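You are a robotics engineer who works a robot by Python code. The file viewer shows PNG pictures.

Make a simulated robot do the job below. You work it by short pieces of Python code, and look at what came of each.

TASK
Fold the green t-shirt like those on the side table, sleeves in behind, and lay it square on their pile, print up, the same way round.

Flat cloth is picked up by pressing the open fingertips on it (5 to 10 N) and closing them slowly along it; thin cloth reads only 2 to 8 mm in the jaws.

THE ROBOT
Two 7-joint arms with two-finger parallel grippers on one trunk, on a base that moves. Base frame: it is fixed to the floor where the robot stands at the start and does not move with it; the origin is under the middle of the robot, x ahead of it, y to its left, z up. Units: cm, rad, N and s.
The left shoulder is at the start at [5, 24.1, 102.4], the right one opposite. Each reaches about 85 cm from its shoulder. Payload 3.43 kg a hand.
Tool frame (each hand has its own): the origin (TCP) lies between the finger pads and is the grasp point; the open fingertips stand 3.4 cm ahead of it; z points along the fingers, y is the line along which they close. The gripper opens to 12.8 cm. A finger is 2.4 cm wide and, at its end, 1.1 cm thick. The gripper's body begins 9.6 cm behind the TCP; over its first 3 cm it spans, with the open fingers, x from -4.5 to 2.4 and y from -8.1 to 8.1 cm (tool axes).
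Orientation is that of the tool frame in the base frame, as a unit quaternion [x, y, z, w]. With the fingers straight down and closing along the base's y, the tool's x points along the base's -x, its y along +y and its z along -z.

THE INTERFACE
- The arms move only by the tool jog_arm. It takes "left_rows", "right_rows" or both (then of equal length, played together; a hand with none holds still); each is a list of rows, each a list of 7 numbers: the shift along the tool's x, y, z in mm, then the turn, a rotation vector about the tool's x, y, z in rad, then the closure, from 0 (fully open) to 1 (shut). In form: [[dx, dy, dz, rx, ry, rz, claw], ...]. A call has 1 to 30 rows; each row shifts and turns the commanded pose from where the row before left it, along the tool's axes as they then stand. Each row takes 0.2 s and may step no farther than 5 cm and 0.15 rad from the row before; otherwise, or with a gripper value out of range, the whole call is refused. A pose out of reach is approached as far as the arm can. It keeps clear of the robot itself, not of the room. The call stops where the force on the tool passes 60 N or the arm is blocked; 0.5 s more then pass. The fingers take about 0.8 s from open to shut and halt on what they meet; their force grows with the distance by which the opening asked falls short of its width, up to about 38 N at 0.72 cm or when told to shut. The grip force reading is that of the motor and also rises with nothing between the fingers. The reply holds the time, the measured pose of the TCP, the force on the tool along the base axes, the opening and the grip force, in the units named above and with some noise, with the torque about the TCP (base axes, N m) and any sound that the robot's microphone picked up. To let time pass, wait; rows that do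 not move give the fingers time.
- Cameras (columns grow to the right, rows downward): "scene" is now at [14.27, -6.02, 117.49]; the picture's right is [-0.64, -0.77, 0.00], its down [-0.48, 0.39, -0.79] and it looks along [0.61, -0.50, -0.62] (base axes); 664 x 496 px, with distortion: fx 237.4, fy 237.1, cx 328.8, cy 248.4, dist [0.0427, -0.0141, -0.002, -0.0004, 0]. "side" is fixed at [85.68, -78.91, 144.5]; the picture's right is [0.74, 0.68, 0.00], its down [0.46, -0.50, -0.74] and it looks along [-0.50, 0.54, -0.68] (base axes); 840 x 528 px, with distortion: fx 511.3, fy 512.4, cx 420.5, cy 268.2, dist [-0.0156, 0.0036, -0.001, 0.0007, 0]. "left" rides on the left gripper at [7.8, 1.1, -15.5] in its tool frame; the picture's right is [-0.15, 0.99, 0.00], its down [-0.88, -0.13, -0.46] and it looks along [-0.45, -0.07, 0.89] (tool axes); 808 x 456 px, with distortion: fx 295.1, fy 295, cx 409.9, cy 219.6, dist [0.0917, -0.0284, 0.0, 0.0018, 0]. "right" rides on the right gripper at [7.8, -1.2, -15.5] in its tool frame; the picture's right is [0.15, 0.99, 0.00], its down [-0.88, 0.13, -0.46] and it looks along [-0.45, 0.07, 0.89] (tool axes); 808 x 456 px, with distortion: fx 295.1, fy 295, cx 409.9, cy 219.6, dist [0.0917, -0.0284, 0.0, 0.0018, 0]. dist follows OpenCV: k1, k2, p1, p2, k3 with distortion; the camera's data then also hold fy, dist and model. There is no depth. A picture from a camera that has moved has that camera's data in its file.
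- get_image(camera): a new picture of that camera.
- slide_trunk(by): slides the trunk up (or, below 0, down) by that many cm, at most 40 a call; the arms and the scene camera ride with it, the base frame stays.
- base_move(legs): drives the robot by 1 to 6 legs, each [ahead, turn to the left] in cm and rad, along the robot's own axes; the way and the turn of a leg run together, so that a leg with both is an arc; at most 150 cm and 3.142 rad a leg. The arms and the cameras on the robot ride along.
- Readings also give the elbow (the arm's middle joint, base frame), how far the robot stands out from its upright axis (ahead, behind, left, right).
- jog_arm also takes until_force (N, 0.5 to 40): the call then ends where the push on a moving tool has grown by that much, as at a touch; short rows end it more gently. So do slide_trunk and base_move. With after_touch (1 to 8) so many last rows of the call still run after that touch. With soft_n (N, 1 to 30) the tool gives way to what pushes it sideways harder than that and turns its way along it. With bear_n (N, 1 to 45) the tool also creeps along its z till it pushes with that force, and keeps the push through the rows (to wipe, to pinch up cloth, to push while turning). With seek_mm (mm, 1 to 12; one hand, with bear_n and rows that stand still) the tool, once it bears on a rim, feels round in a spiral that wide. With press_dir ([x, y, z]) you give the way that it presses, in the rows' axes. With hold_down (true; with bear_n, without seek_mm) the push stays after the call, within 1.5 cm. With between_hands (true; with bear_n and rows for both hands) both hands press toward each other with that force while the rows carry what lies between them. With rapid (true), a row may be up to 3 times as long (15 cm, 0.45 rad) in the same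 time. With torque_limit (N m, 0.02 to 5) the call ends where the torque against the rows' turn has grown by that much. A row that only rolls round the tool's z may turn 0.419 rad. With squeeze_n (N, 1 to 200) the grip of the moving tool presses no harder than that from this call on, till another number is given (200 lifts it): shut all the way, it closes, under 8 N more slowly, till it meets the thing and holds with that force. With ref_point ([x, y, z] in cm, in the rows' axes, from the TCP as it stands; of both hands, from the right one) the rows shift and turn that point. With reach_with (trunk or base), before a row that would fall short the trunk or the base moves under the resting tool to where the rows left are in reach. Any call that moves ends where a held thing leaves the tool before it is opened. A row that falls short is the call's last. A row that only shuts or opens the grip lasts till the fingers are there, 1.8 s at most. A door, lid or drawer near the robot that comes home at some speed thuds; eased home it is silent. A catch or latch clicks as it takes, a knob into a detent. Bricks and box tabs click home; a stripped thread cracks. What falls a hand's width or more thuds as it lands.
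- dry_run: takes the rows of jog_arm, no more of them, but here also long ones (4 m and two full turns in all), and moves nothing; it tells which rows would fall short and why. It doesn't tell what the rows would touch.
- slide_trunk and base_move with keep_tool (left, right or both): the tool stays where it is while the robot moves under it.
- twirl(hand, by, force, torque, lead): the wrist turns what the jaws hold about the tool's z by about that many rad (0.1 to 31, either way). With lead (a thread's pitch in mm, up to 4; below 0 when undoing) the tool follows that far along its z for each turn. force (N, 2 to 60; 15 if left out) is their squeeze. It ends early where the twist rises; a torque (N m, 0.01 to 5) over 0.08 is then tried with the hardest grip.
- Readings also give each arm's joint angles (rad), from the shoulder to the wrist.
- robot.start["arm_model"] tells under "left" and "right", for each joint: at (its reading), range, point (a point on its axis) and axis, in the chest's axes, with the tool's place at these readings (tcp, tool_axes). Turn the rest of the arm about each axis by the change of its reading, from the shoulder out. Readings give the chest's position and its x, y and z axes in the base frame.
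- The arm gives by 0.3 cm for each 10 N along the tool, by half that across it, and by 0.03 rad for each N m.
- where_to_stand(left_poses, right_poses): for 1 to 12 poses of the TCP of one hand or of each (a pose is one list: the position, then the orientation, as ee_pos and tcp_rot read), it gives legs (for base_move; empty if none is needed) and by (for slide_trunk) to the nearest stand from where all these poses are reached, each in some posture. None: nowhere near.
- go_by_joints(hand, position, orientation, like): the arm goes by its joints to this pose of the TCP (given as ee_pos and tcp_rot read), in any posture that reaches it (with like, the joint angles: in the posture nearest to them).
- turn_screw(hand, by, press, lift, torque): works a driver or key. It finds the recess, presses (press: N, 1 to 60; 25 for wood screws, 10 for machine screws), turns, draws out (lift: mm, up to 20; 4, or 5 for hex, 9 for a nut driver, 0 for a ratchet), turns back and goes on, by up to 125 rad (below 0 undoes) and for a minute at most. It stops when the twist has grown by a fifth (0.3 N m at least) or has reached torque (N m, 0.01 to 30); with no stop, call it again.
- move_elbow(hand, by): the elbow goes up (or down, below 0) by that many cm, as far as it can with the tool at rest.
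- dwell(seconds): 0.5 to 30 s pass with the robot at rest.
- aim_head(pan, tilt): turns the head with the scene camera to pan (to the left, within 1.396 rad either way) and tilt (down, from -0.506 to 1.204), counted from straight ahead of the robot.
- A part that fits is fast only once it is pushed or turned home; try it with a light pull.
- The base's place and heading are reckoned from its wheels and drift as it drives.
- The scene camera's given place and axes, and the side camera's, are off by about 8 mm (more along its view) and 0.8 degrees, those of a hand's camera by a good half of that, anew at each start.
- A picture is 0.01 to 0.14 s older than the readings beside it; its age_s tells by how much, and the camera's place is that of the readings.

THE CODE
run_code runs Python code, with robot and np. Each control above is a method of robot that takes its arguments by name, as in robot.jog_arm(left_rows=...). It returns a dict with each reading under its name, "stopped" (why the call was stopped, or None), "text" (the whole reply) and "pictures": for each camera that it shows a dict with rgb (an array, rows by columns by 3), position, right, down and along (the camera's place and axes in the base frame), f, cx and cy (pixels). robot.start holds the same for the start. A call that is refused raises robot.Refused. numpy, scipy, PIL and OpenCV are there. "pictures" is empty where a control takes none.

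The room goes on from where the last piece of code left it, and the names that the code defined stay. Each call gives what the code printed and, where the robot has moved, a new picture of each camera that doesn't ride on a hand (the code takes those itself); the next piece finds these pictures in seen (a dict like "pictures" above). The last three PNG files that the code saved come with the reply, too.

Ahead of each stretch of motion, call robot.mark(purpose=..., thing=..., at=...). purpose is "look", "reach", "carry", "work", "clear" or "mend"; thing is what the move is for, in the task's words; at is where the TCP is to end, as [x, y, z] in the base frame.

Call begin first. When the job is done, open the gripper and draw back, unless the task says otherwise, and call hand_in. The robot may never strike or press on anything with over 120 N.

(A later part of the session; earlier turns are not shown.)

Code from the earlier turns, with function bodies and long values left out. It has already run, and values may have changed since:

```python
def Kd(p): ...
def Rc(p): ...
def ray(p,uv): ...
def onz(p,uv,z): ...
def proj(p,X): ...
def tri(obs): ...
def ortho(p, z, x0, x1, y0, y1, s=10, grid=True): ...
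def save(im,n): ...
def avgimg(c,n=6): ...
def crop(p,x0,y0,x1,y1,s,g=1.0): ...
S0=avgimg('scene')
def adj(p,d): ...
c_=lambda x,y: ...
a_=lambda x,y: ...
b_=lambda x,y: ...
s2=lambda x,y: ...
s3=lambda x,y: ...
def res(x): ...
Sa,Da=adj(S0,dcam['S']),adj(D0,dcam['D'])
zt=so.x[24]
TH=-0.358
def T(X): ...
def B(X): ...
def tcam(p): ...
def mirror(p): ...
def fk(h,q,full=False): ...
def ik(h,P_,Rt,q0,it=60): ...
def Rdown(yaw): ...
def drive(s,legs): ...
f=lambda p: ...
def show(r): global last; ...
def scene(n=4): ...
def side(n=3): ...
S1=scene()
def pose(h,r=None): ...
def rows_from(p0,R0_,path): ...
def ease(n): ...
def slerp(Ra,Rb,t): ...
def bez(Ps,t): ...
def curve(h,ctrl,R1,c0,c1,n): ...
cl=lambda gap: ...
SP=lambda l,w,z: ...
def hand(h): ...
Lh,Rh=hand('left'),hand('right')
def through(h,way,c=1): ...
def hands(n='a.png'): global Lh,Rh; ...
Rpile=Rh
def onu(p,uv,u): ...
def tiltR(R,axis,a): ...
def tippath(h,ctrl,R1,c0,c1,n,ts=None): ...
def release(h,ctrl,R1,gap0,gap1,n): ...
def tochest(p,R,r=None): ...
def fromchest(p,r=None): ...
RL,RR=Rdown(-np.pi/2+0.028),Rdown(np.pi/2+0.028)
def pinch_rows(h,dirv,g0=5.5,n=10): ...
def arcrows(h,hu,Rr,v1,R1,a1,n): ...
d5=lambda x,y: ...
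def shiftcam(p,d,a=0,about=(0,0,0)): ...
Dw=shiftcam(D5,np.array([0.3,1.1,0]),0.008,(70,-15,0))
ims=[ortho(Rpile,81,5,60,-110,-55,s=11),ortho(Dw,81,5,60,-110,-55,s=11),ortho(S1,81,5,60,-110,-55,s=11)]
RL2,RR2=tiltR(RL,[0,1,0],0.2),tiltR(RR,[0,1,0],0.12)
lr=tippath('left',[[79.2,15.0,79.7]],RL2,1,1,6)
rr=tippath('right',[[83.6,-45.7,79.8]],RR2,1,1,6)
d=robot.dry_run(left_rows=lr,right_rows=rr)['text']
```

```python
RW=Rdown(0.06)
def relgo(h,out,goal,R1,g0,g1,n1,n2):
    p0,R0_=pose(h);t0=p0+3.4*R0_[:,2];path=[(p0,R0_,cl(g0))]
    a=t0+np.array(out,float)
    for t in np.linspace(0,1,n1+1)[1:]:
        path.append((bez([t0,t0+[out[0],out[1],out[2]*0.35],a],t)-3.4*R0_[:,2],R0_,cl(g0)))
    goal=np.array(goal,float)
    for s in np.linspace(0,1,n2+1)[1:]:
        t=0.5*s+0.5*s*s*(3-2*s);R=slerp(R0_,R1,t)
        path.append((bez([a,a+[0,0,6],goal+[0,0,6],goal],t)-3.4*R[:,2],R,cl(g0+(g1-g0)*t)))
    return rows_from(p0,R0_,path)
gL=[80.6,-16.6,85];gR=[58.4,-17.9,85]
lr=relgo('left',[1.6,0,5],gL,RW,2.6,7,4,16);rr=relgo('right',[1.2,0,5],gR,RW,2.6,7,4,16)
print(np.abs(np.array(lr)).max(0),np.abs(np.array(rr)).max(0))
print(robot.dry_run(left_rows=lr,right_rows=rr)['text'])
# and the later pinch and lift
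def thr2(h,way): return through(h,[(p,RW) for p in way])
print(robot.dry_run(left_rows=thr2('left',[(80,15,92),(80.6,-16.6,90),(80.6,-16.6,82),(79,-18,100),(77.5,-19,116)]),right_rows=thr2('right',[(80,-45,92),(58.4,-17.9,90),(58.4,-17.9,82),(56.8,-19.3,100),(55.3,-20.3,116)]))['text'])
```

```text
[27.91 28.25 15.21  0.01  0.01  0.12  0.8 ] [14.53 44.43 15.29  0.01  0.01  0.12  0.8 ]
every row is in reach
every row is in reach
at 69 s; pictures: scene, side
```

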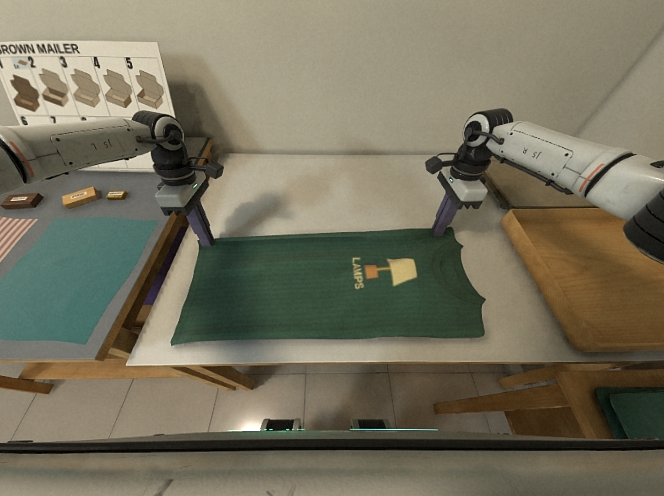

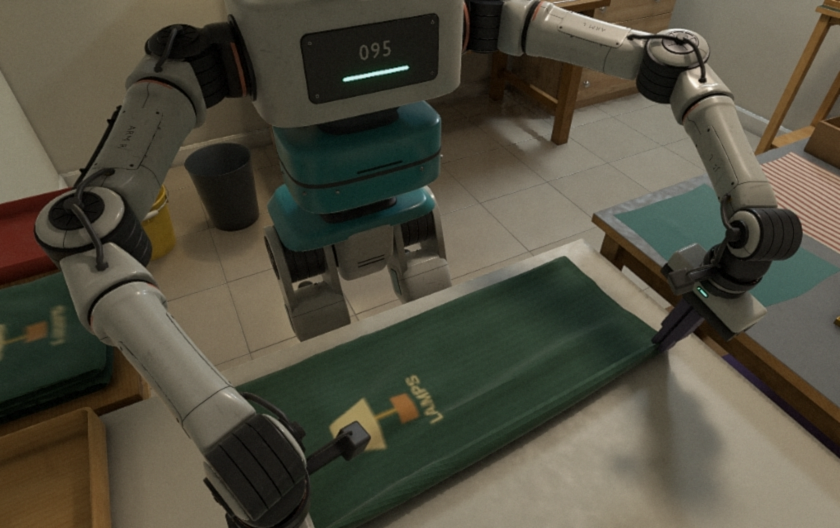

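```python
robot.mark(purpose='reach',thing='green t-shirt, waist line',at=B([80.6,-16.6,82.2]).tolist())
show(robot.jog_arm(left_rows=lr,right_rows=rr));hands()
S4=scene();save(ortho(S4,zt+.8,40,110,-70,30,s=11),'b.png')
D5=side();save(crop(D5,140,200,740,528,2.5,1.7),'c.png')
```

```text
t 74.3 stopped None base [ 25.91 -16.49] 0.005 chest z 117.3
  left [ 80.43 -16.53  88.43] F [ 2.35 -0.29  0.5 ] gap 7.05 grip 0.1 q [ 1.67 -0.01 -1.96  1.01 -1.27  1.3   1.01]
  right [ 58.47 -17.87  88.15] F [ 2.24  2.87 -0.6 ] gap 7.1 grip 0.0 q [ 1.38  0.31 -1.58  2.03 -1.77  1.59  1.67]
at 74 s; pictures: scene, side, a.png, b.png, c.png
```

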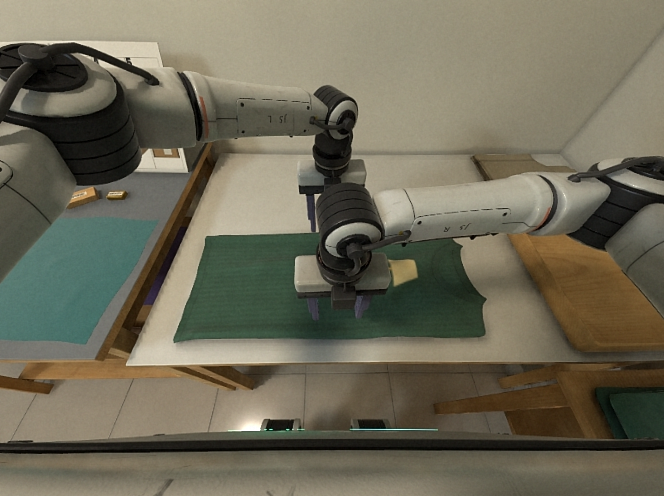

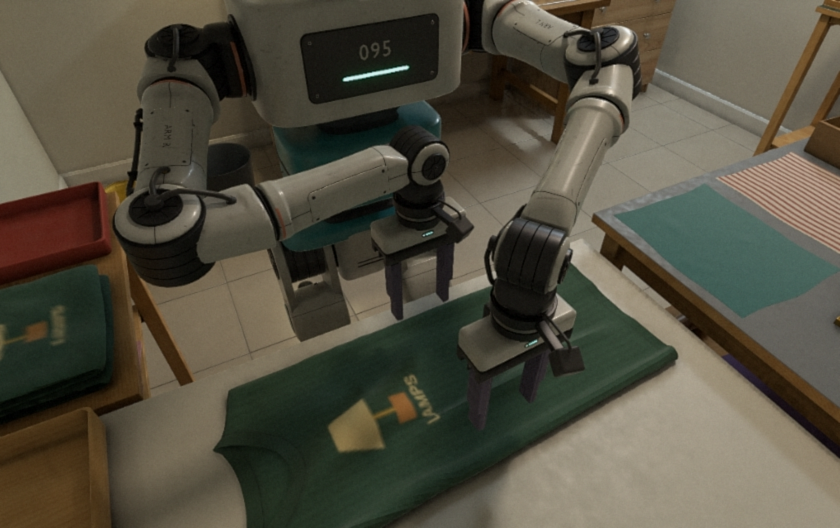

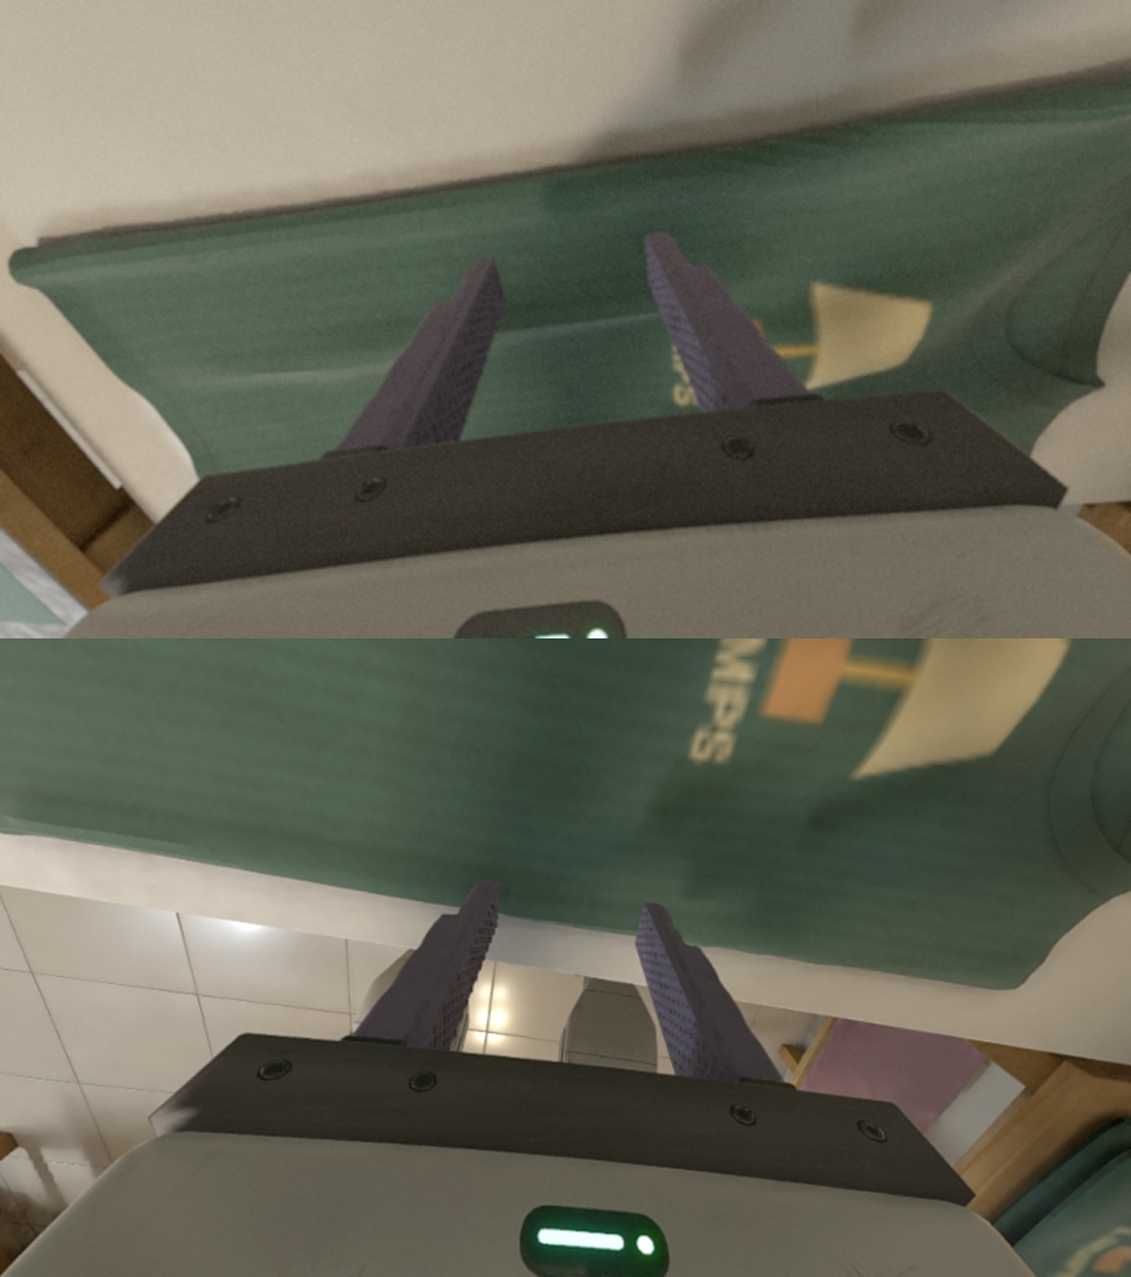

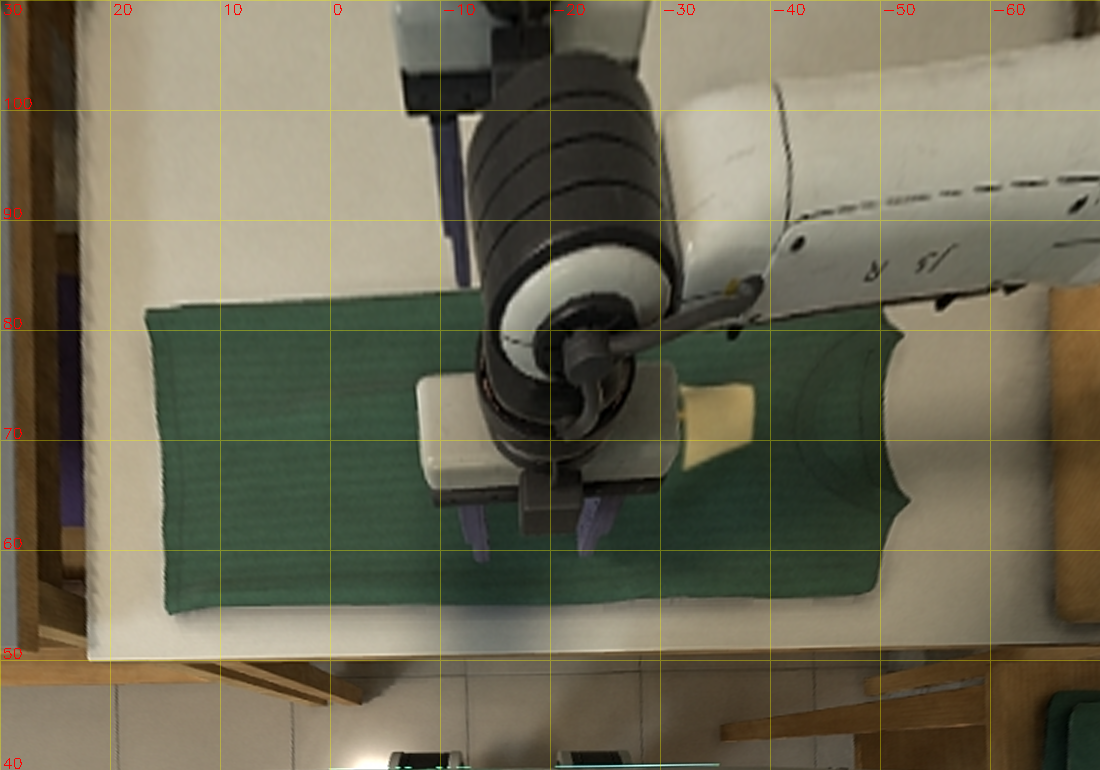

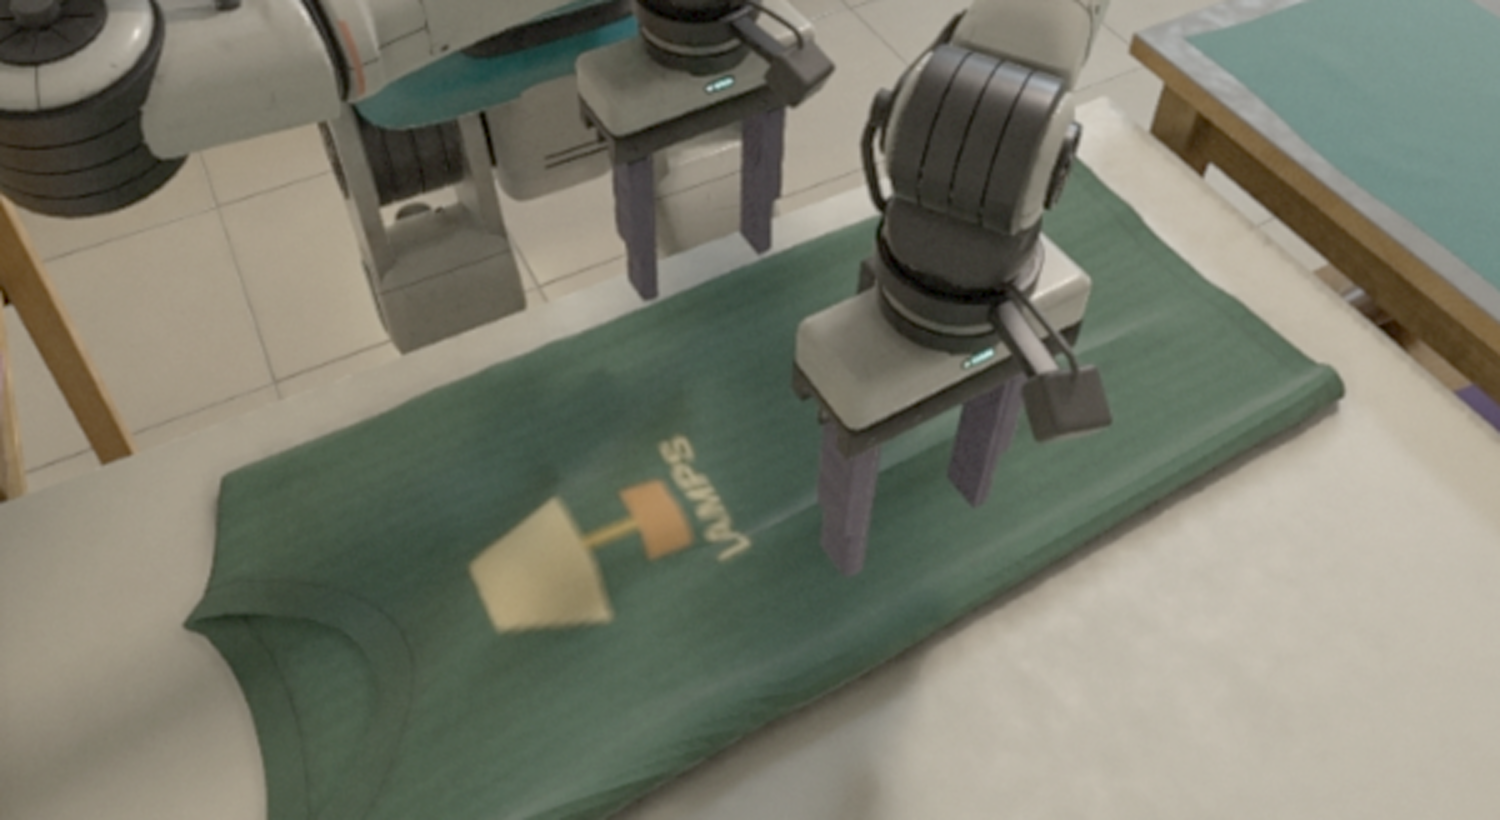

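```python
im=np.vstack([ortho(Lh,79,50,92,-60,25,s=13),ortho(Rh,79,50,92,-60,25,s=13)])
save(((im/255)**(1/1.4)*255).astype(np.uint8),'a.png')
```

```text
at 74 s; pictures: a.png
```

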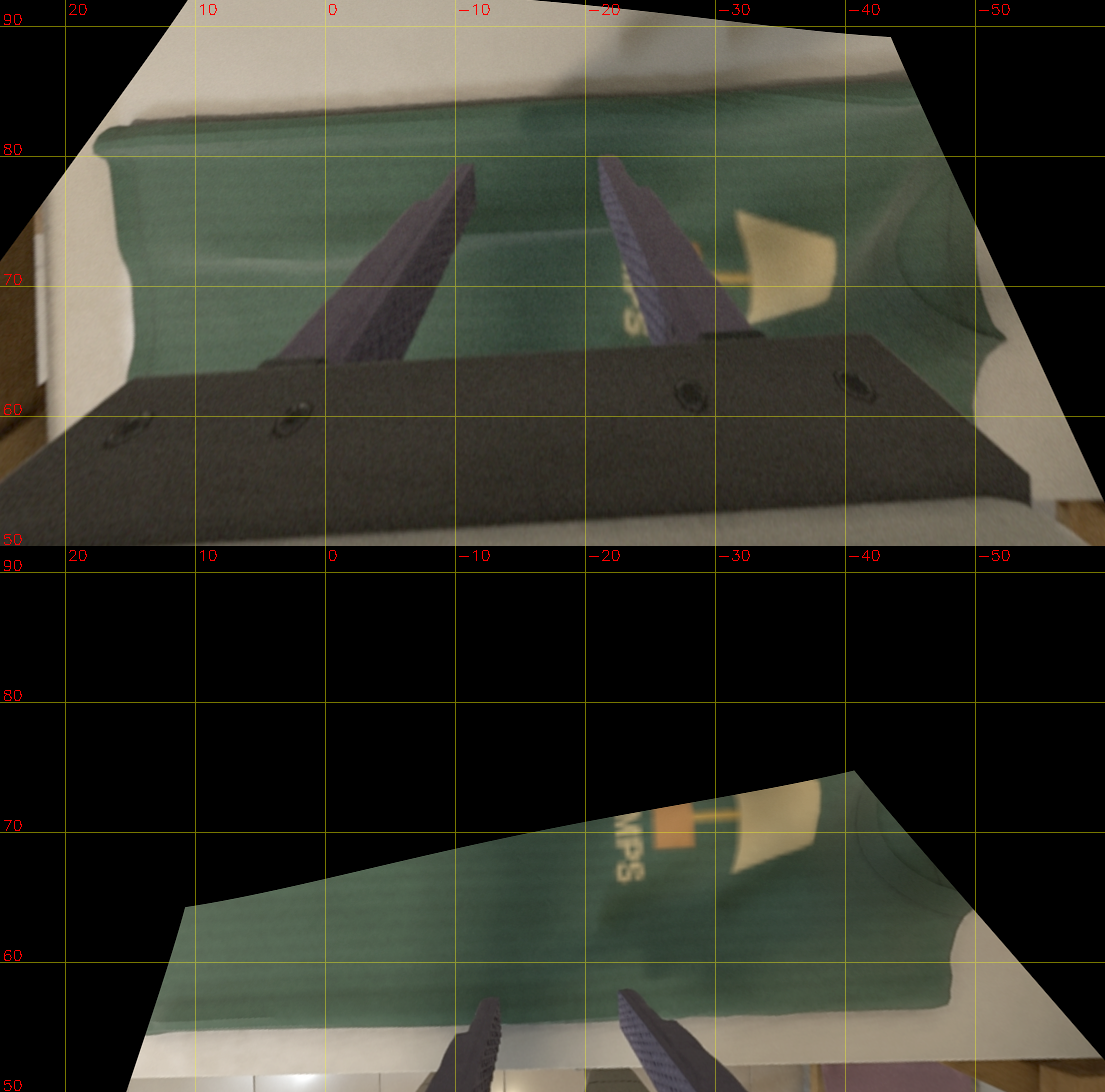

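```python
RW=Rdown(0.045);c7=cl(7)
pL=np.array([81.1,-17.1,83.0]);pR=np.array([58.7,-18.1,83.0])
robot.mark(purpose='reach',thing='green t-shirt, waist line',at=B([81.1,-17.1,82]).tolist())
show(robot.jog_arm(left_rows=curve('left',[pL+[0,0,2],pL],RW,c7,c7,5),right_rows=curve('right',[pR+[0,0,2],pR],RW,c7,c7,5)))
rows=[[0,0,0,0,0,0,c7]]*9
show(robot.jog_arm(left_rows=rows,right_rows=rows,bear_n=8.5))
rows=[[0,0,0,0,0,0,cl(g)] for g in (6,5,4,3,2,0)]+[[0,0,0,0,0,0,1]]*2
show(robot.jog_arm(left_rows=rows,right_rows=rows,bear_n=8.5));hands()
D5=side();save(crop(D5,140,200,740,528,2.5,1.7),'c.png')
```

```text
t 75.7 stopped None base [ 25.91 -16.49] 0.005 chest z 117.41
  left [ 81.14 -17.1   82.98] F [ 0.65 -0.61  0.7 ] gap 7.05 grip 0.1 q [ 1.55 -0.07 -1.99  0.88 -1.31  1.24  0.94]
  right [ 58.65 -18.07  82.99] F [1.37 3.18 0.1 ] gap 7.1 grip 0.0 q [ 1.31  0.31 -1.68  1.98 -1.88  1.5   1.65]
t 77.9 stopped None base [ 25.91 -16.49] 0.005 chest z 117.42
  left [ 81.16 -17.15  81.8 ] F [0.49 0.4  8.7 ] gap 7.05 grip 0.2 q [ 1.52 -0.08 -2.    0.85 -1.32  1.22  0.93]
  right [ 58.66 -18.08  81.85] F [3.41 3.73 7.4 ] gap 6.97 grip 0.0 q [ 1.28  0.31 -1.7   1.96 -1.9   1.48  1.64]
t 81.8 stopped None base [ 25.91 -16.49] 0.005 chest z 117.42
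  left [ 81.13 -17.18  81.82] F [ 0.02 -0.63  8.8 ] gap 0.78 grip 25.8 q [ 1.52 -0.08 -2.    0.85 -1.32  1.22  0.93]
  right [ 58.69 -18.08  81.92] F [ 1.37 -1.09  7.8 ] gap 0.73 grip 22.6 q [ 1.29  0.31 -1.7   1.96 -1.9   1.49  1.64]
at 82 s; pictures: scene, side, a.png, c.png
```

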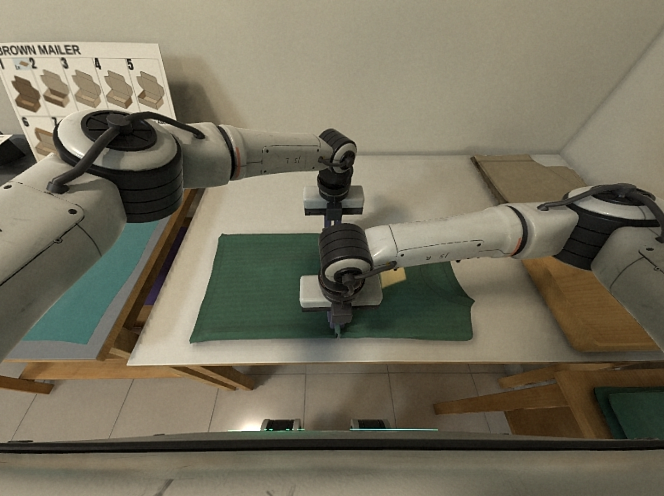

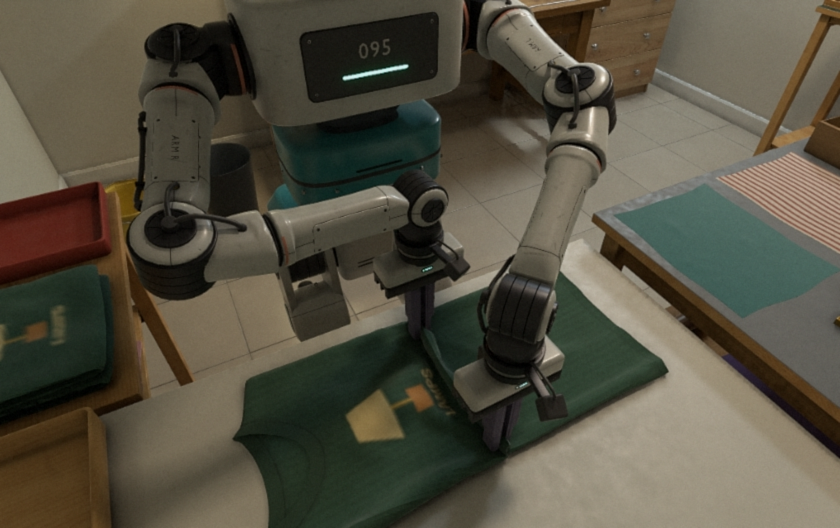

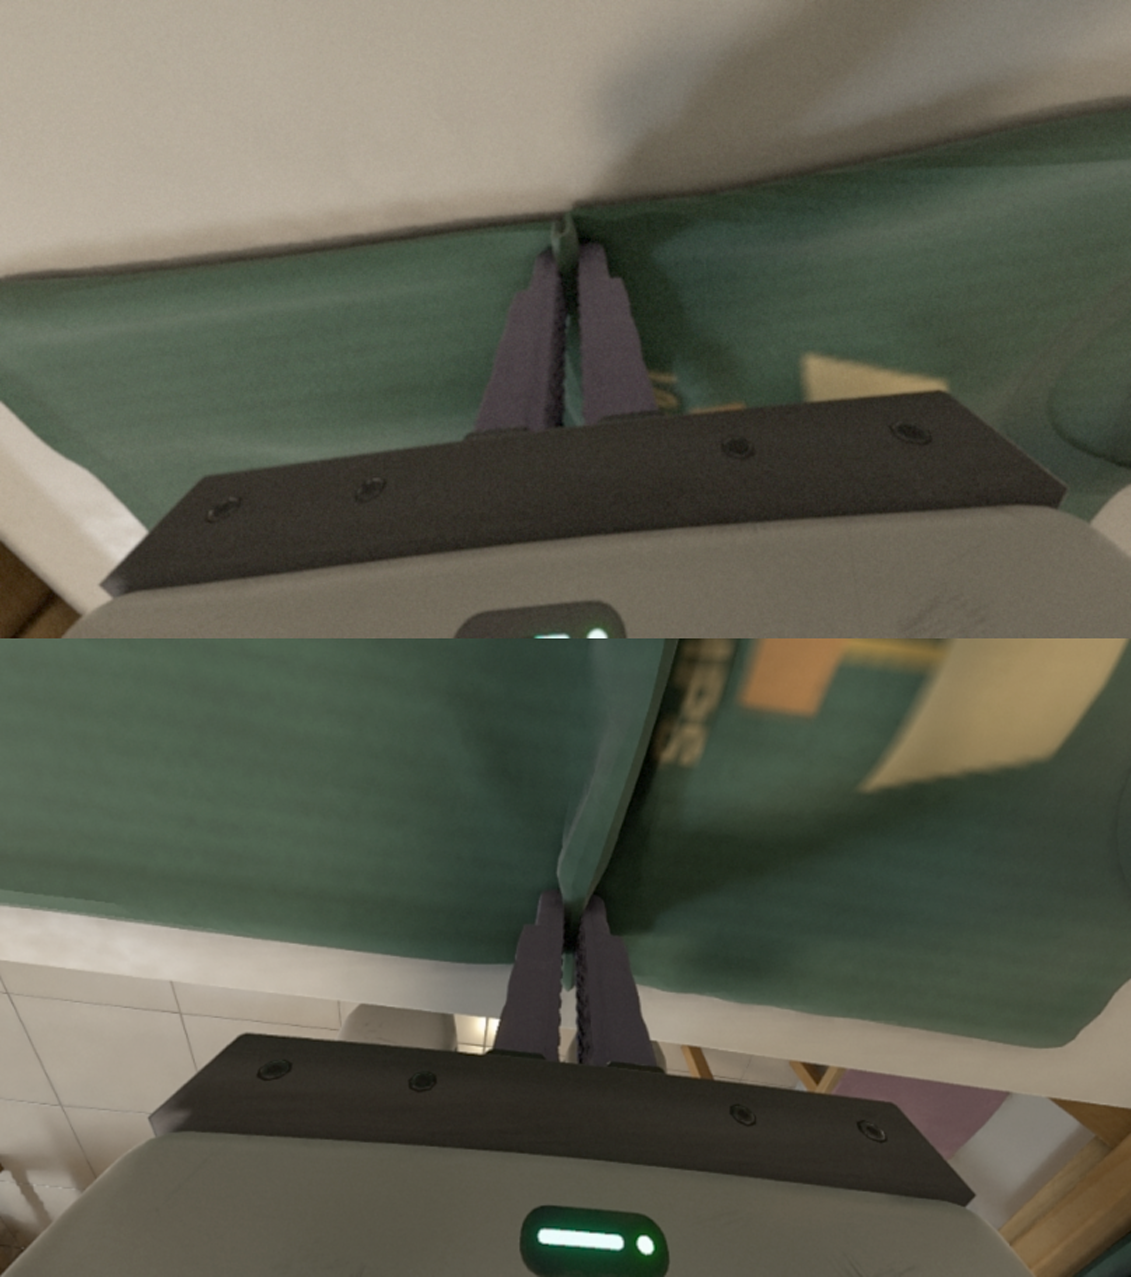

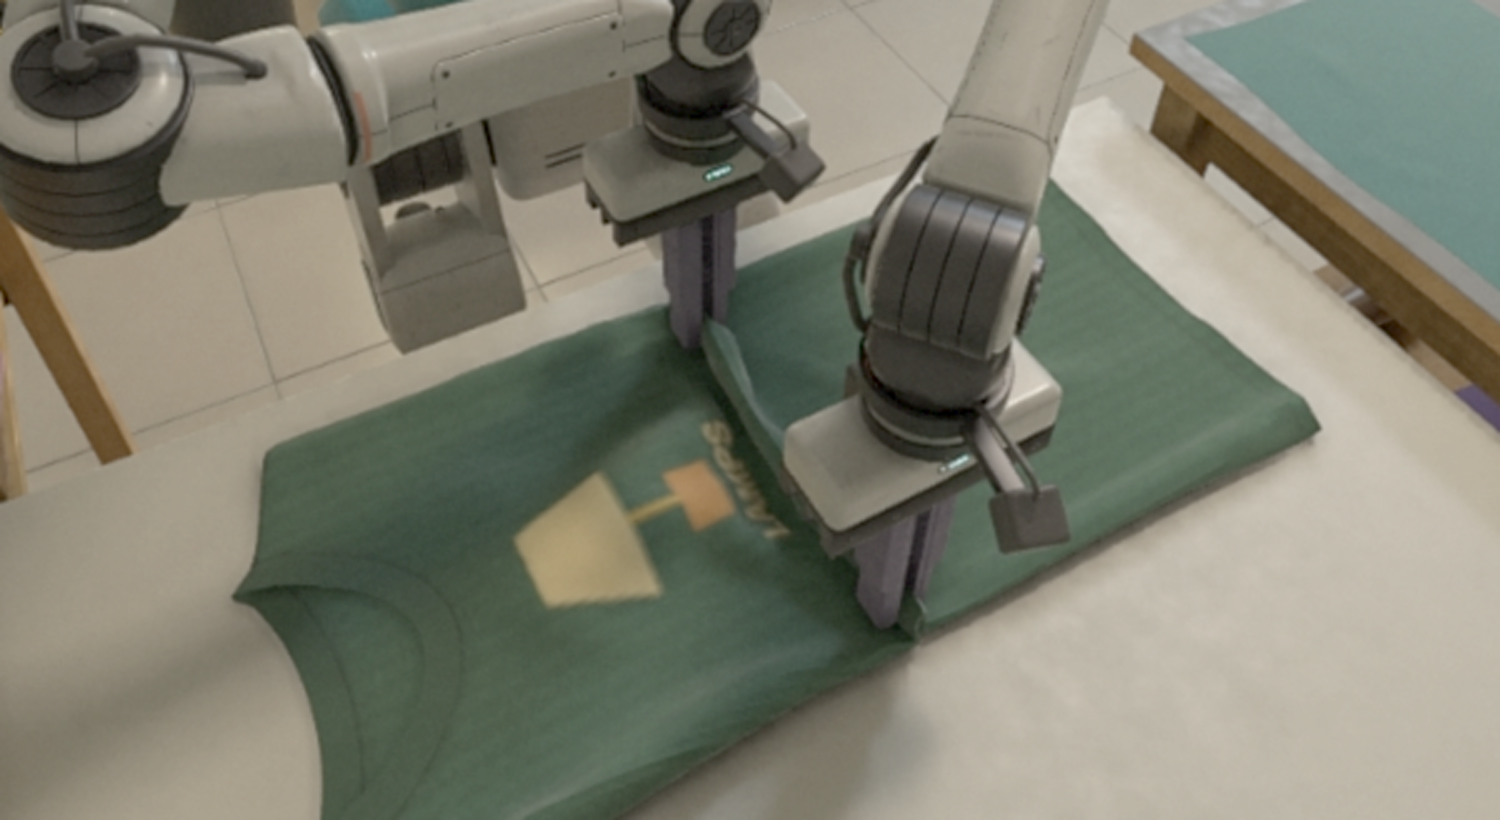

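```python
pL=np.array([78.0,-19.0,116.5]);pR=np.array([55.3,-20.0,116.5])
lr=curve('left',[pose('left')[0]+[0,0,16],pL],RW,1,1,26);rr=curve('right',[pose('right')[0]+[-0.2,0,16],pR],RW,1,1,26)
d=robot.dry_run(left_rows=lr,right_rows=rr)['text'];print(d)
if d.startswith('every'):
    robot.mark(purpose='work',thing='green t-shirt, fold in half',at=B(pL).tolist())
    show(robot.jog_arm(left_rows=lr,right_rows=rr));hands();print(last['text'])
    D5=side();save(crop(D5,240,100,740,528,2.5,1.7),'c.png')
```

```text
every row is in reach
t 87.5 stopped None base [ 25.91 -16.49] 0.005 chest z 117.39
  left [ 77.93 -18.97 116.06] F [ 1.26  0.05 -1.5 ] gap 0.73 grip 24.1 q [ 2.08 -0.12 -1.73  0.74 -1.07  1.8   0.92]
  right [ 55.43 -20.07 116.1 ] F [ 0.36  2.16 -0.9 ] gap 0.73 grip 21.9 q [ 2.07  0.35 -1.31  1.9  -0.96  1.79  1.64]
clock: 87.5
left_ee_pos: [66.34, -45.07, 116.06]
left_tcp_rot: [0.988, -0.157, 0.0, -0.001]
left_wrist_force: [1.2, -0.4, -1.5]
left_moment: [0.14, 0.17, -0.21]
left_finger_gap: 0.73
left_grip_force: 24.1
left_joint angles: [2.079, -0.124, -1.728, 0.738, -1.066, 1.799, 0.916]
left_elbow: [55.1, -18.3, 132.0]
right_ee_pos: [44.88, -38.22, 116.1]
right_tcp_rot: [0.988, -0.155, -0.004, 0.001]
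right_wrist_force: [1.1, 1.9, -0.9]
right_moment: [-0.54, -0.05, -0.1]
right_finger_gap: 0.73
right_grip_force: 21.9
right_joint angles: [2.072, 0.347, -1.312, 1.901, -0.965, 1.791, 1.642]
right_elbow: [36.59, -66.0, 132.1]
left joints allow a turn about the tool's z of: [3.84, -2.094]
right joints allow a turn about the tool's z of: [2.094, -4.712]
trunk travel left (down, up): [-34.5, 5.6]
robot x, y, heading: [18.49, -24.52, -0.353]
stands out: [62.0, 28.0, 30.0, 39.0]
chest position: [18.89, -24.52, 117.39]
chest axes: [[0.9386, -0.345, -0.0001], [0.345, 0.9386, 0.0], [0.0001, -0.0001, 1.0]]
head pan, tilt: [0.0, 0.949]
at 89 s; pictures: scene, side, a.png, c.png
```

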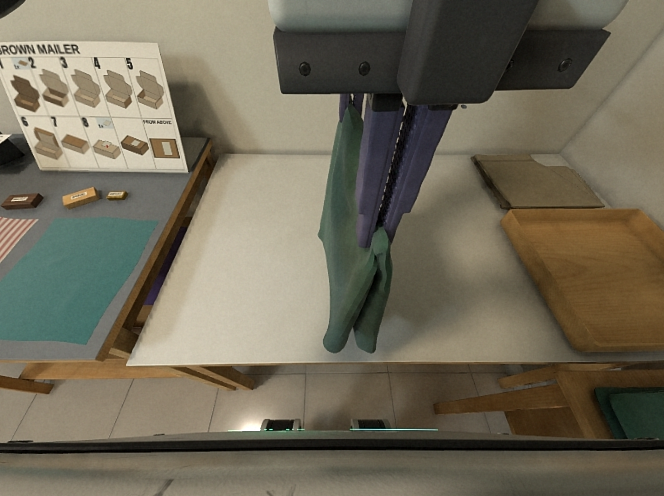

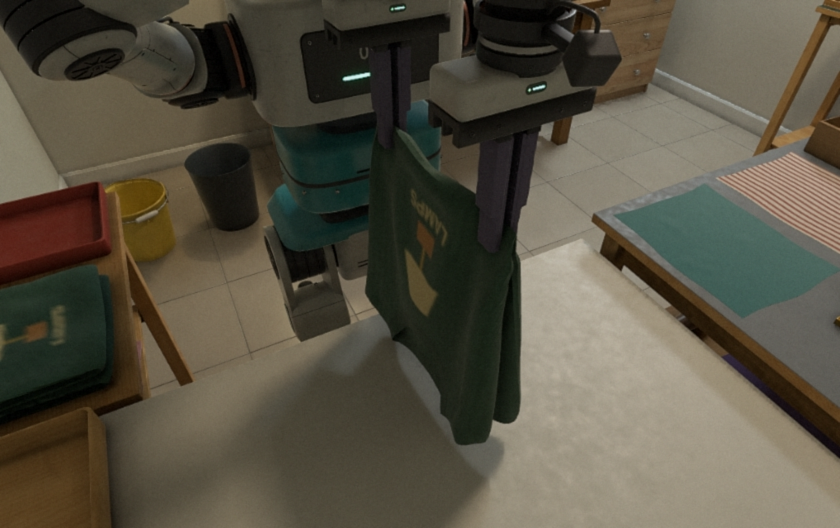

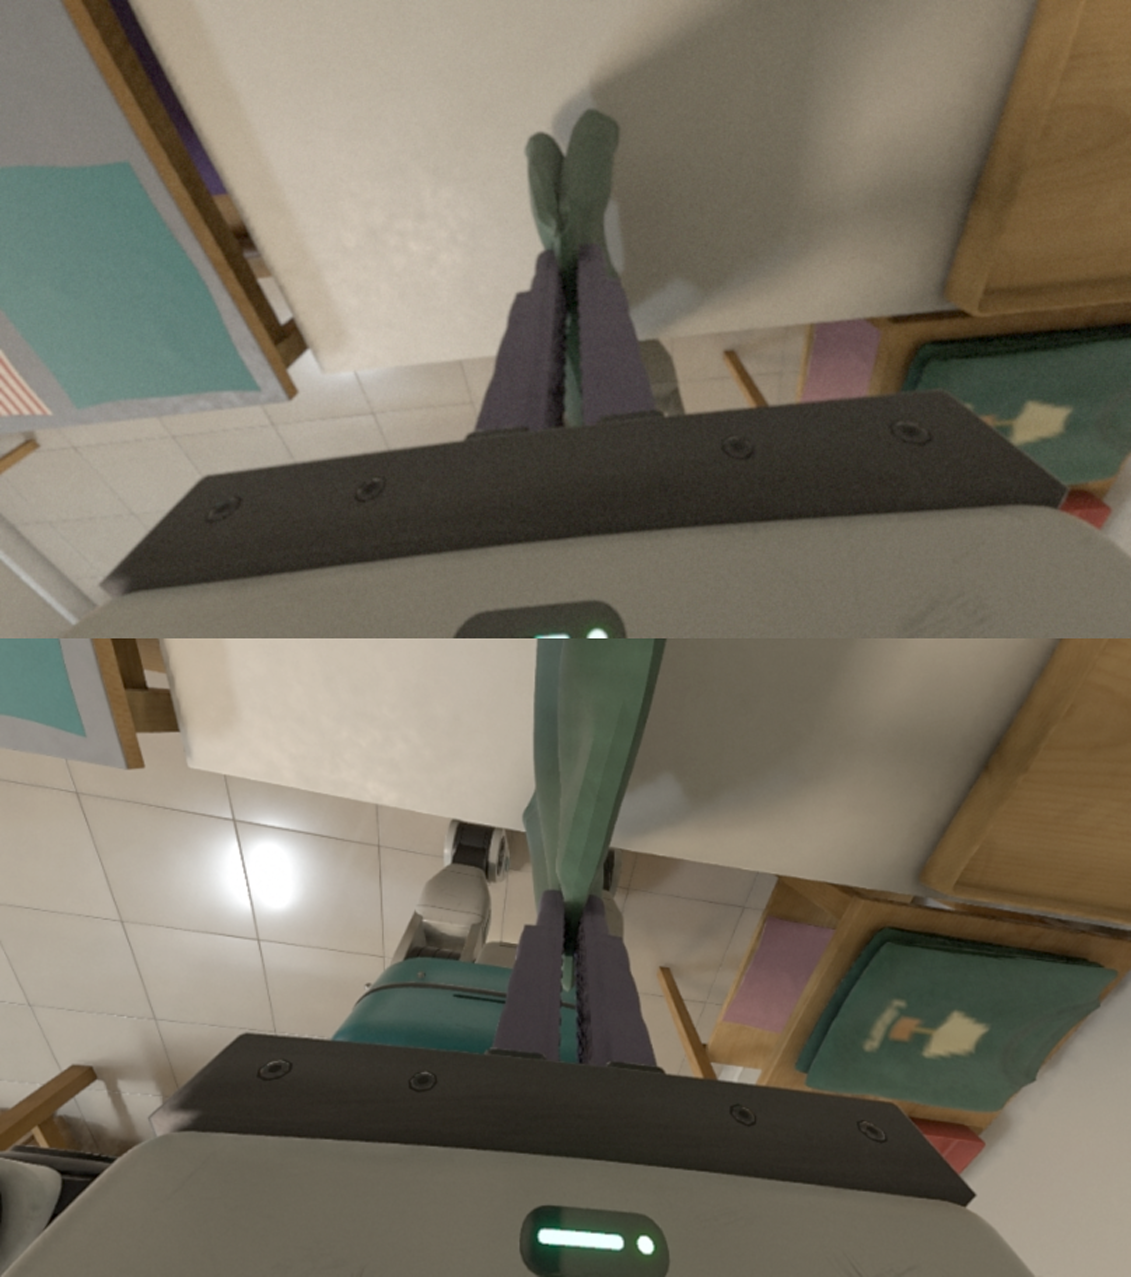

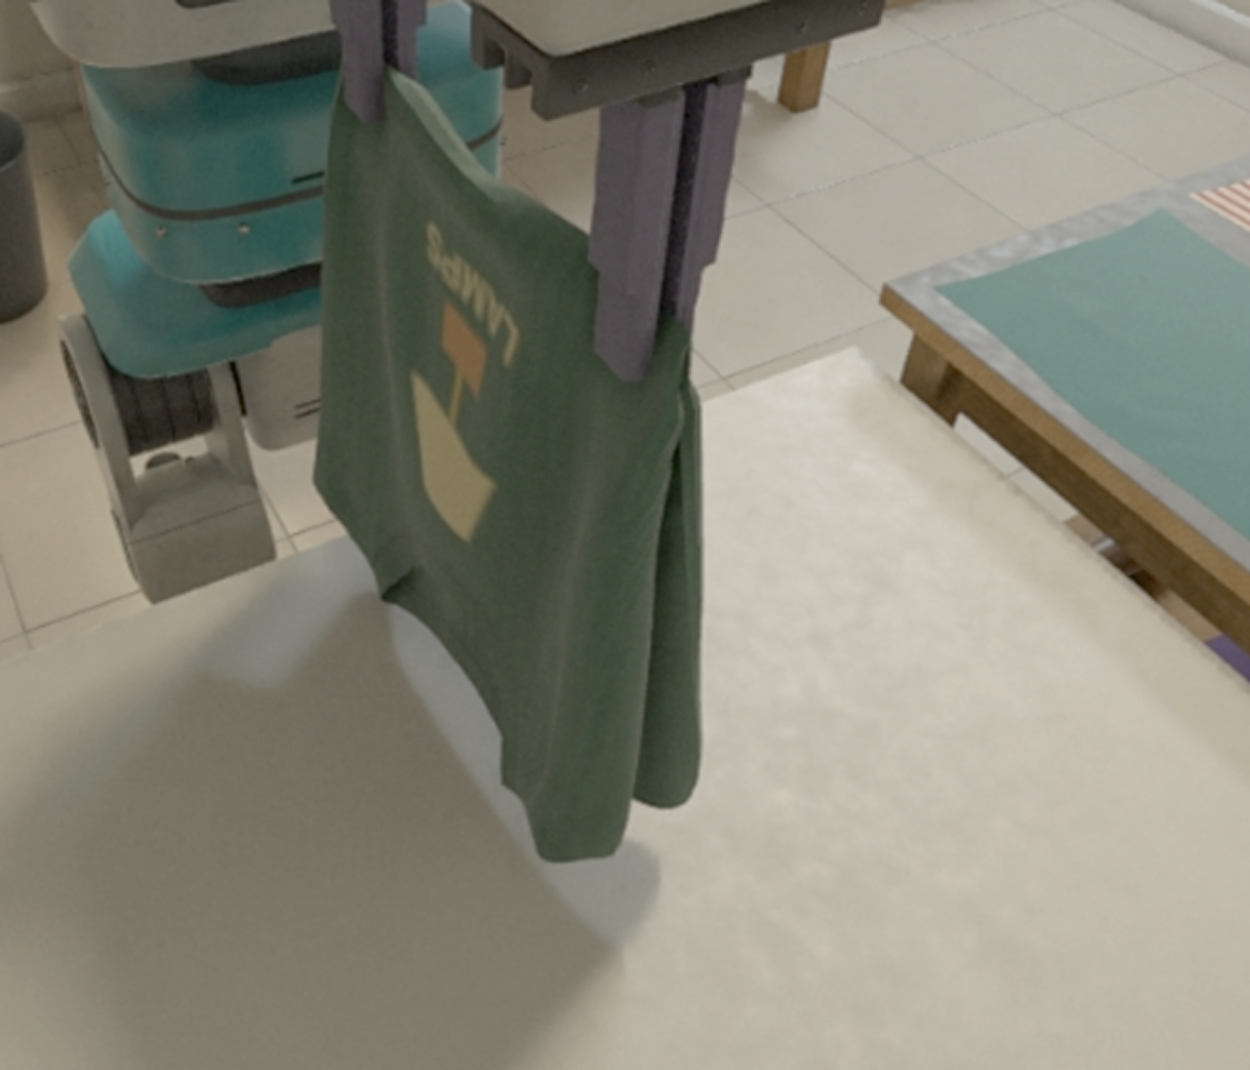

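```python
S0t=shiftcam(tcam(Sa),np.array([0.7,1.1,0]),0.010,(70,-15,0))
print('baseboard foot',onz(S0t,[s3(1283,838),s3(1350,912),s3(1405,970)],0.))
print('corner line',tri([(S1,np.array([376,170.])),(Dw,np.array([376,170.]))])[0] if 0 else '')
def az(p,uv):
    v=ray(p,[uv])[0];return np.array(p['position'])[:2],v[:2]/np.linalg.norm(v[:2])
for p,uv in ((S1,(376,165)),(S1,(390,60)),(S4,(580,132)),(S4,(640,67))):
    o,dv=az(p,uv);print('wall corner v if u=124,126:',[(o+dv*(u-o[0])/dv[0])[1].round(1) for u in (124,126)])
print('side cam back corner',onz(Dw,[s2(135,375)],0.),onz(Dw,[s2(120,350)],8.))
S6=scene();Dw=shiftcam(side(),np.array([0.3,1.1,0]),0.008,(70,-15,0))
c5=lambda x,y:(240+x/2.5-.3,100+y/2.5-.3)
def onv(p,uv,v_):
    v=ray(p,uv);o=np.array(p['position']);return o+v*((v_-o[1])/v[:,1:2])
print('neck tip far/near, shoulder far/near',onv(Dw,[c5(503,783),c5(385,600),c5(590,860),c5(315,483)],-22.5))
print('hem far',onv(Dw,[c5(675,806)],-16.5))
save(crop(S0,400,250,520,340,8,1.8),'a.png')
save(((ortho(Rh,81,5,60,-112,-55,s=14)/255)**(1/1.4)*255).astype(np.uint8),'b.png')
```

```text
baseboard foot [[ 104.71 -102.94    0.  ]
 [  82.52 -102.57    0.  ]
 [  68.01 -102.75    0.  ]]
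corner line 
wall corner v if u=124,126: [np.float64(-102.6), np.float64(-104.5)]
wall corner v if u=124,126: [np.float64(-101.9), np.float64(-103.9)]
wall corner v if u=124,126: [np.float64(-102.9), np.float64(-105.0)]
wall corner v if u=124,126: [np.float64(-104.2), np.float64(-106.3)]
side cam back corner [[-165.38 -109.05    0.  ]] [[-164.28 -109.      8.  ]]
neck tip far/near, shoulder far/near [[ 74.04 -22.5   79.48]
 [ 57.07 -22.5   77.26]
 [ 82.99 -22.5   85.58]
 [ 44.13 -22.5   76.62]]
hem far [[ 81.73 -16.5   84.22]]
at 89 s; pictures: a.png, b.png
```

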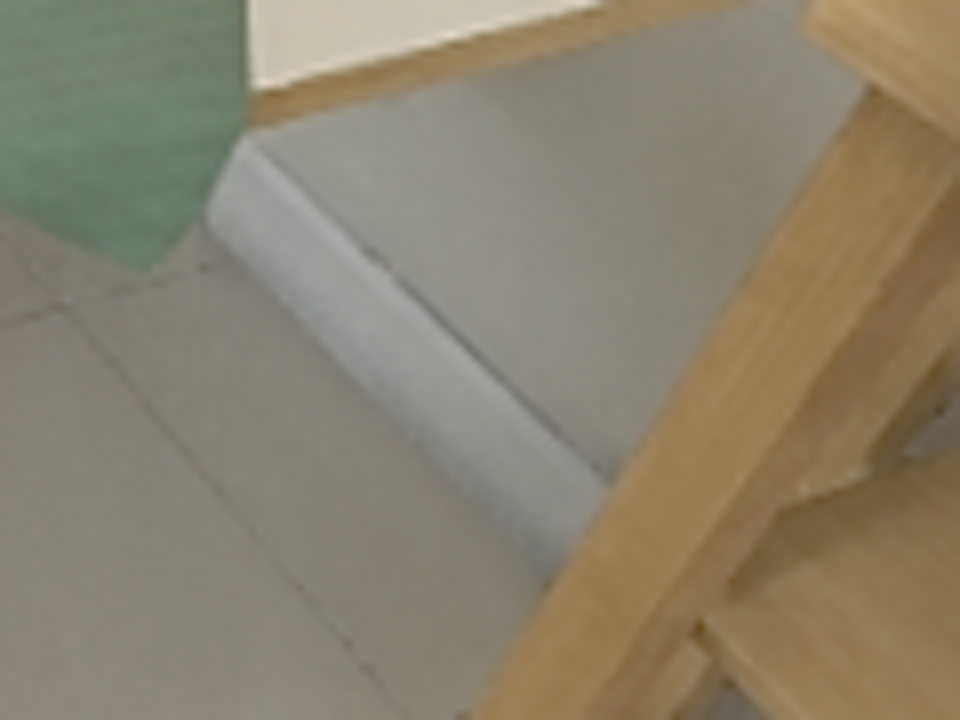

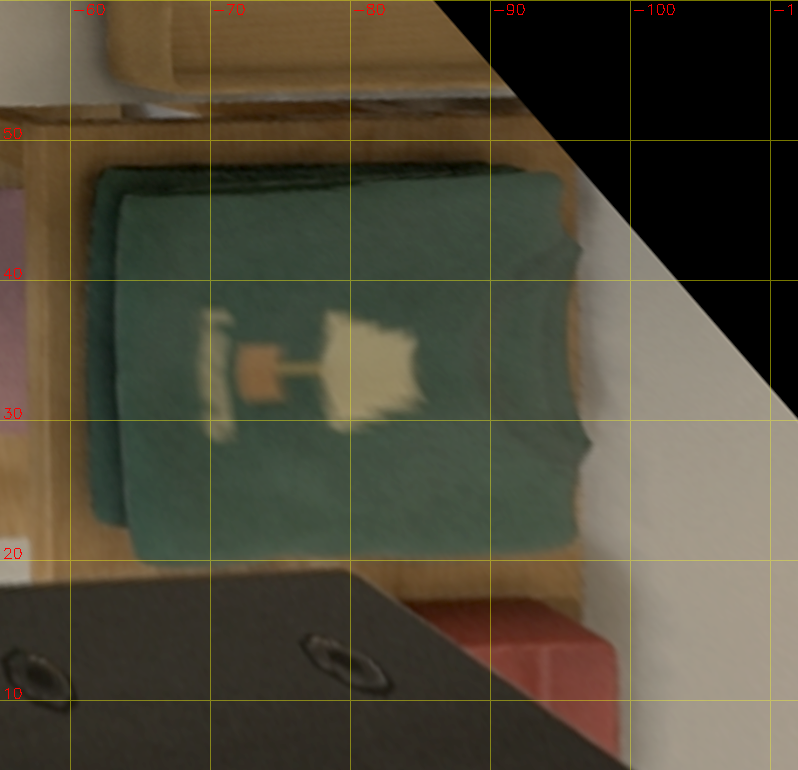

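```python
legs=[[-6.0,-1.565],[20.0,0.0]]
e=drive(last['robot x, y, heading'],legs);print(T([e[0],e[1],0]),e[2]-TH)
robot.mark(purpose='carry',thing='green t-shirt, to the pile',at=B([20,-84,121.5]).tolist())
show(robot.slide_trunk(by=5.4))
show(robot.base_move(legs=legs));print(last['text'][-300:])
hands()
S7=scene()
save(((np.hstack([ortho(p,81,-5,60,-112,-55,s=10) for p in (S7,Lh,Rh)])/255)**(1/1.4)*255).astype(np.uint8),'b.png')
```

```text
[ 22.27 -32.69   0.  ] -1.56
t 90.0 stopped None base [ 25.91 -16.49] 0.005 chest z 122.79
  left [ 78.01 -18.94 121.32] F [ 0.42 -0.27 -1.2 ] gap 0.73 grip 24.3 q [ 2.08 -0.12 -1.73  0.74 -1.06  1.79  0.92]
  right [ 55.52 -20.09 121.41] F [ 1.27  3.46 -0.6 ] gap 0.73 grip 21.2 q [ 2.07  0.35 -1.32  1.9  -0.96  1.79  1.64]
t 96.0 stopped None base [ 23.23 -32.64] -1.528 chest z 122.78
  left [ 22.81 -84.15 121.42] F [ 0.4  -0.49 -1.  ] gap 0.7 grip 23.4 q [ 2.08 -0.13 -1.73  0.74 -1.06  1.8   0.92]
  right [ 20.75 -61.7  121.43] F [ 0.67 -0.93 -0.5 ] gap 0.7 grip 21.4 q [ 2.07  0.36 -1.32  1.91 -0.96  1.78  1.65]
, -57.7, 137.5]
trunk travel left (down, up): [-39.9, 0.2]
robot x, y, heading: [10.32, -38.71, -1.886]
stands out: [62.0, 28.0, 30.0, 39.0]
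chest position: [10.44, -38.51, 122.78]
chest axes: [[-0.3051, -0.9523, -0.0006], [0.9523, -0.3051, 0.0], [-0.0001, -0.0005, 1.0]]
head pan, tilt: [0.0, 0.949]
at 98 s; pictures: scene, side, a.png, b.png
```

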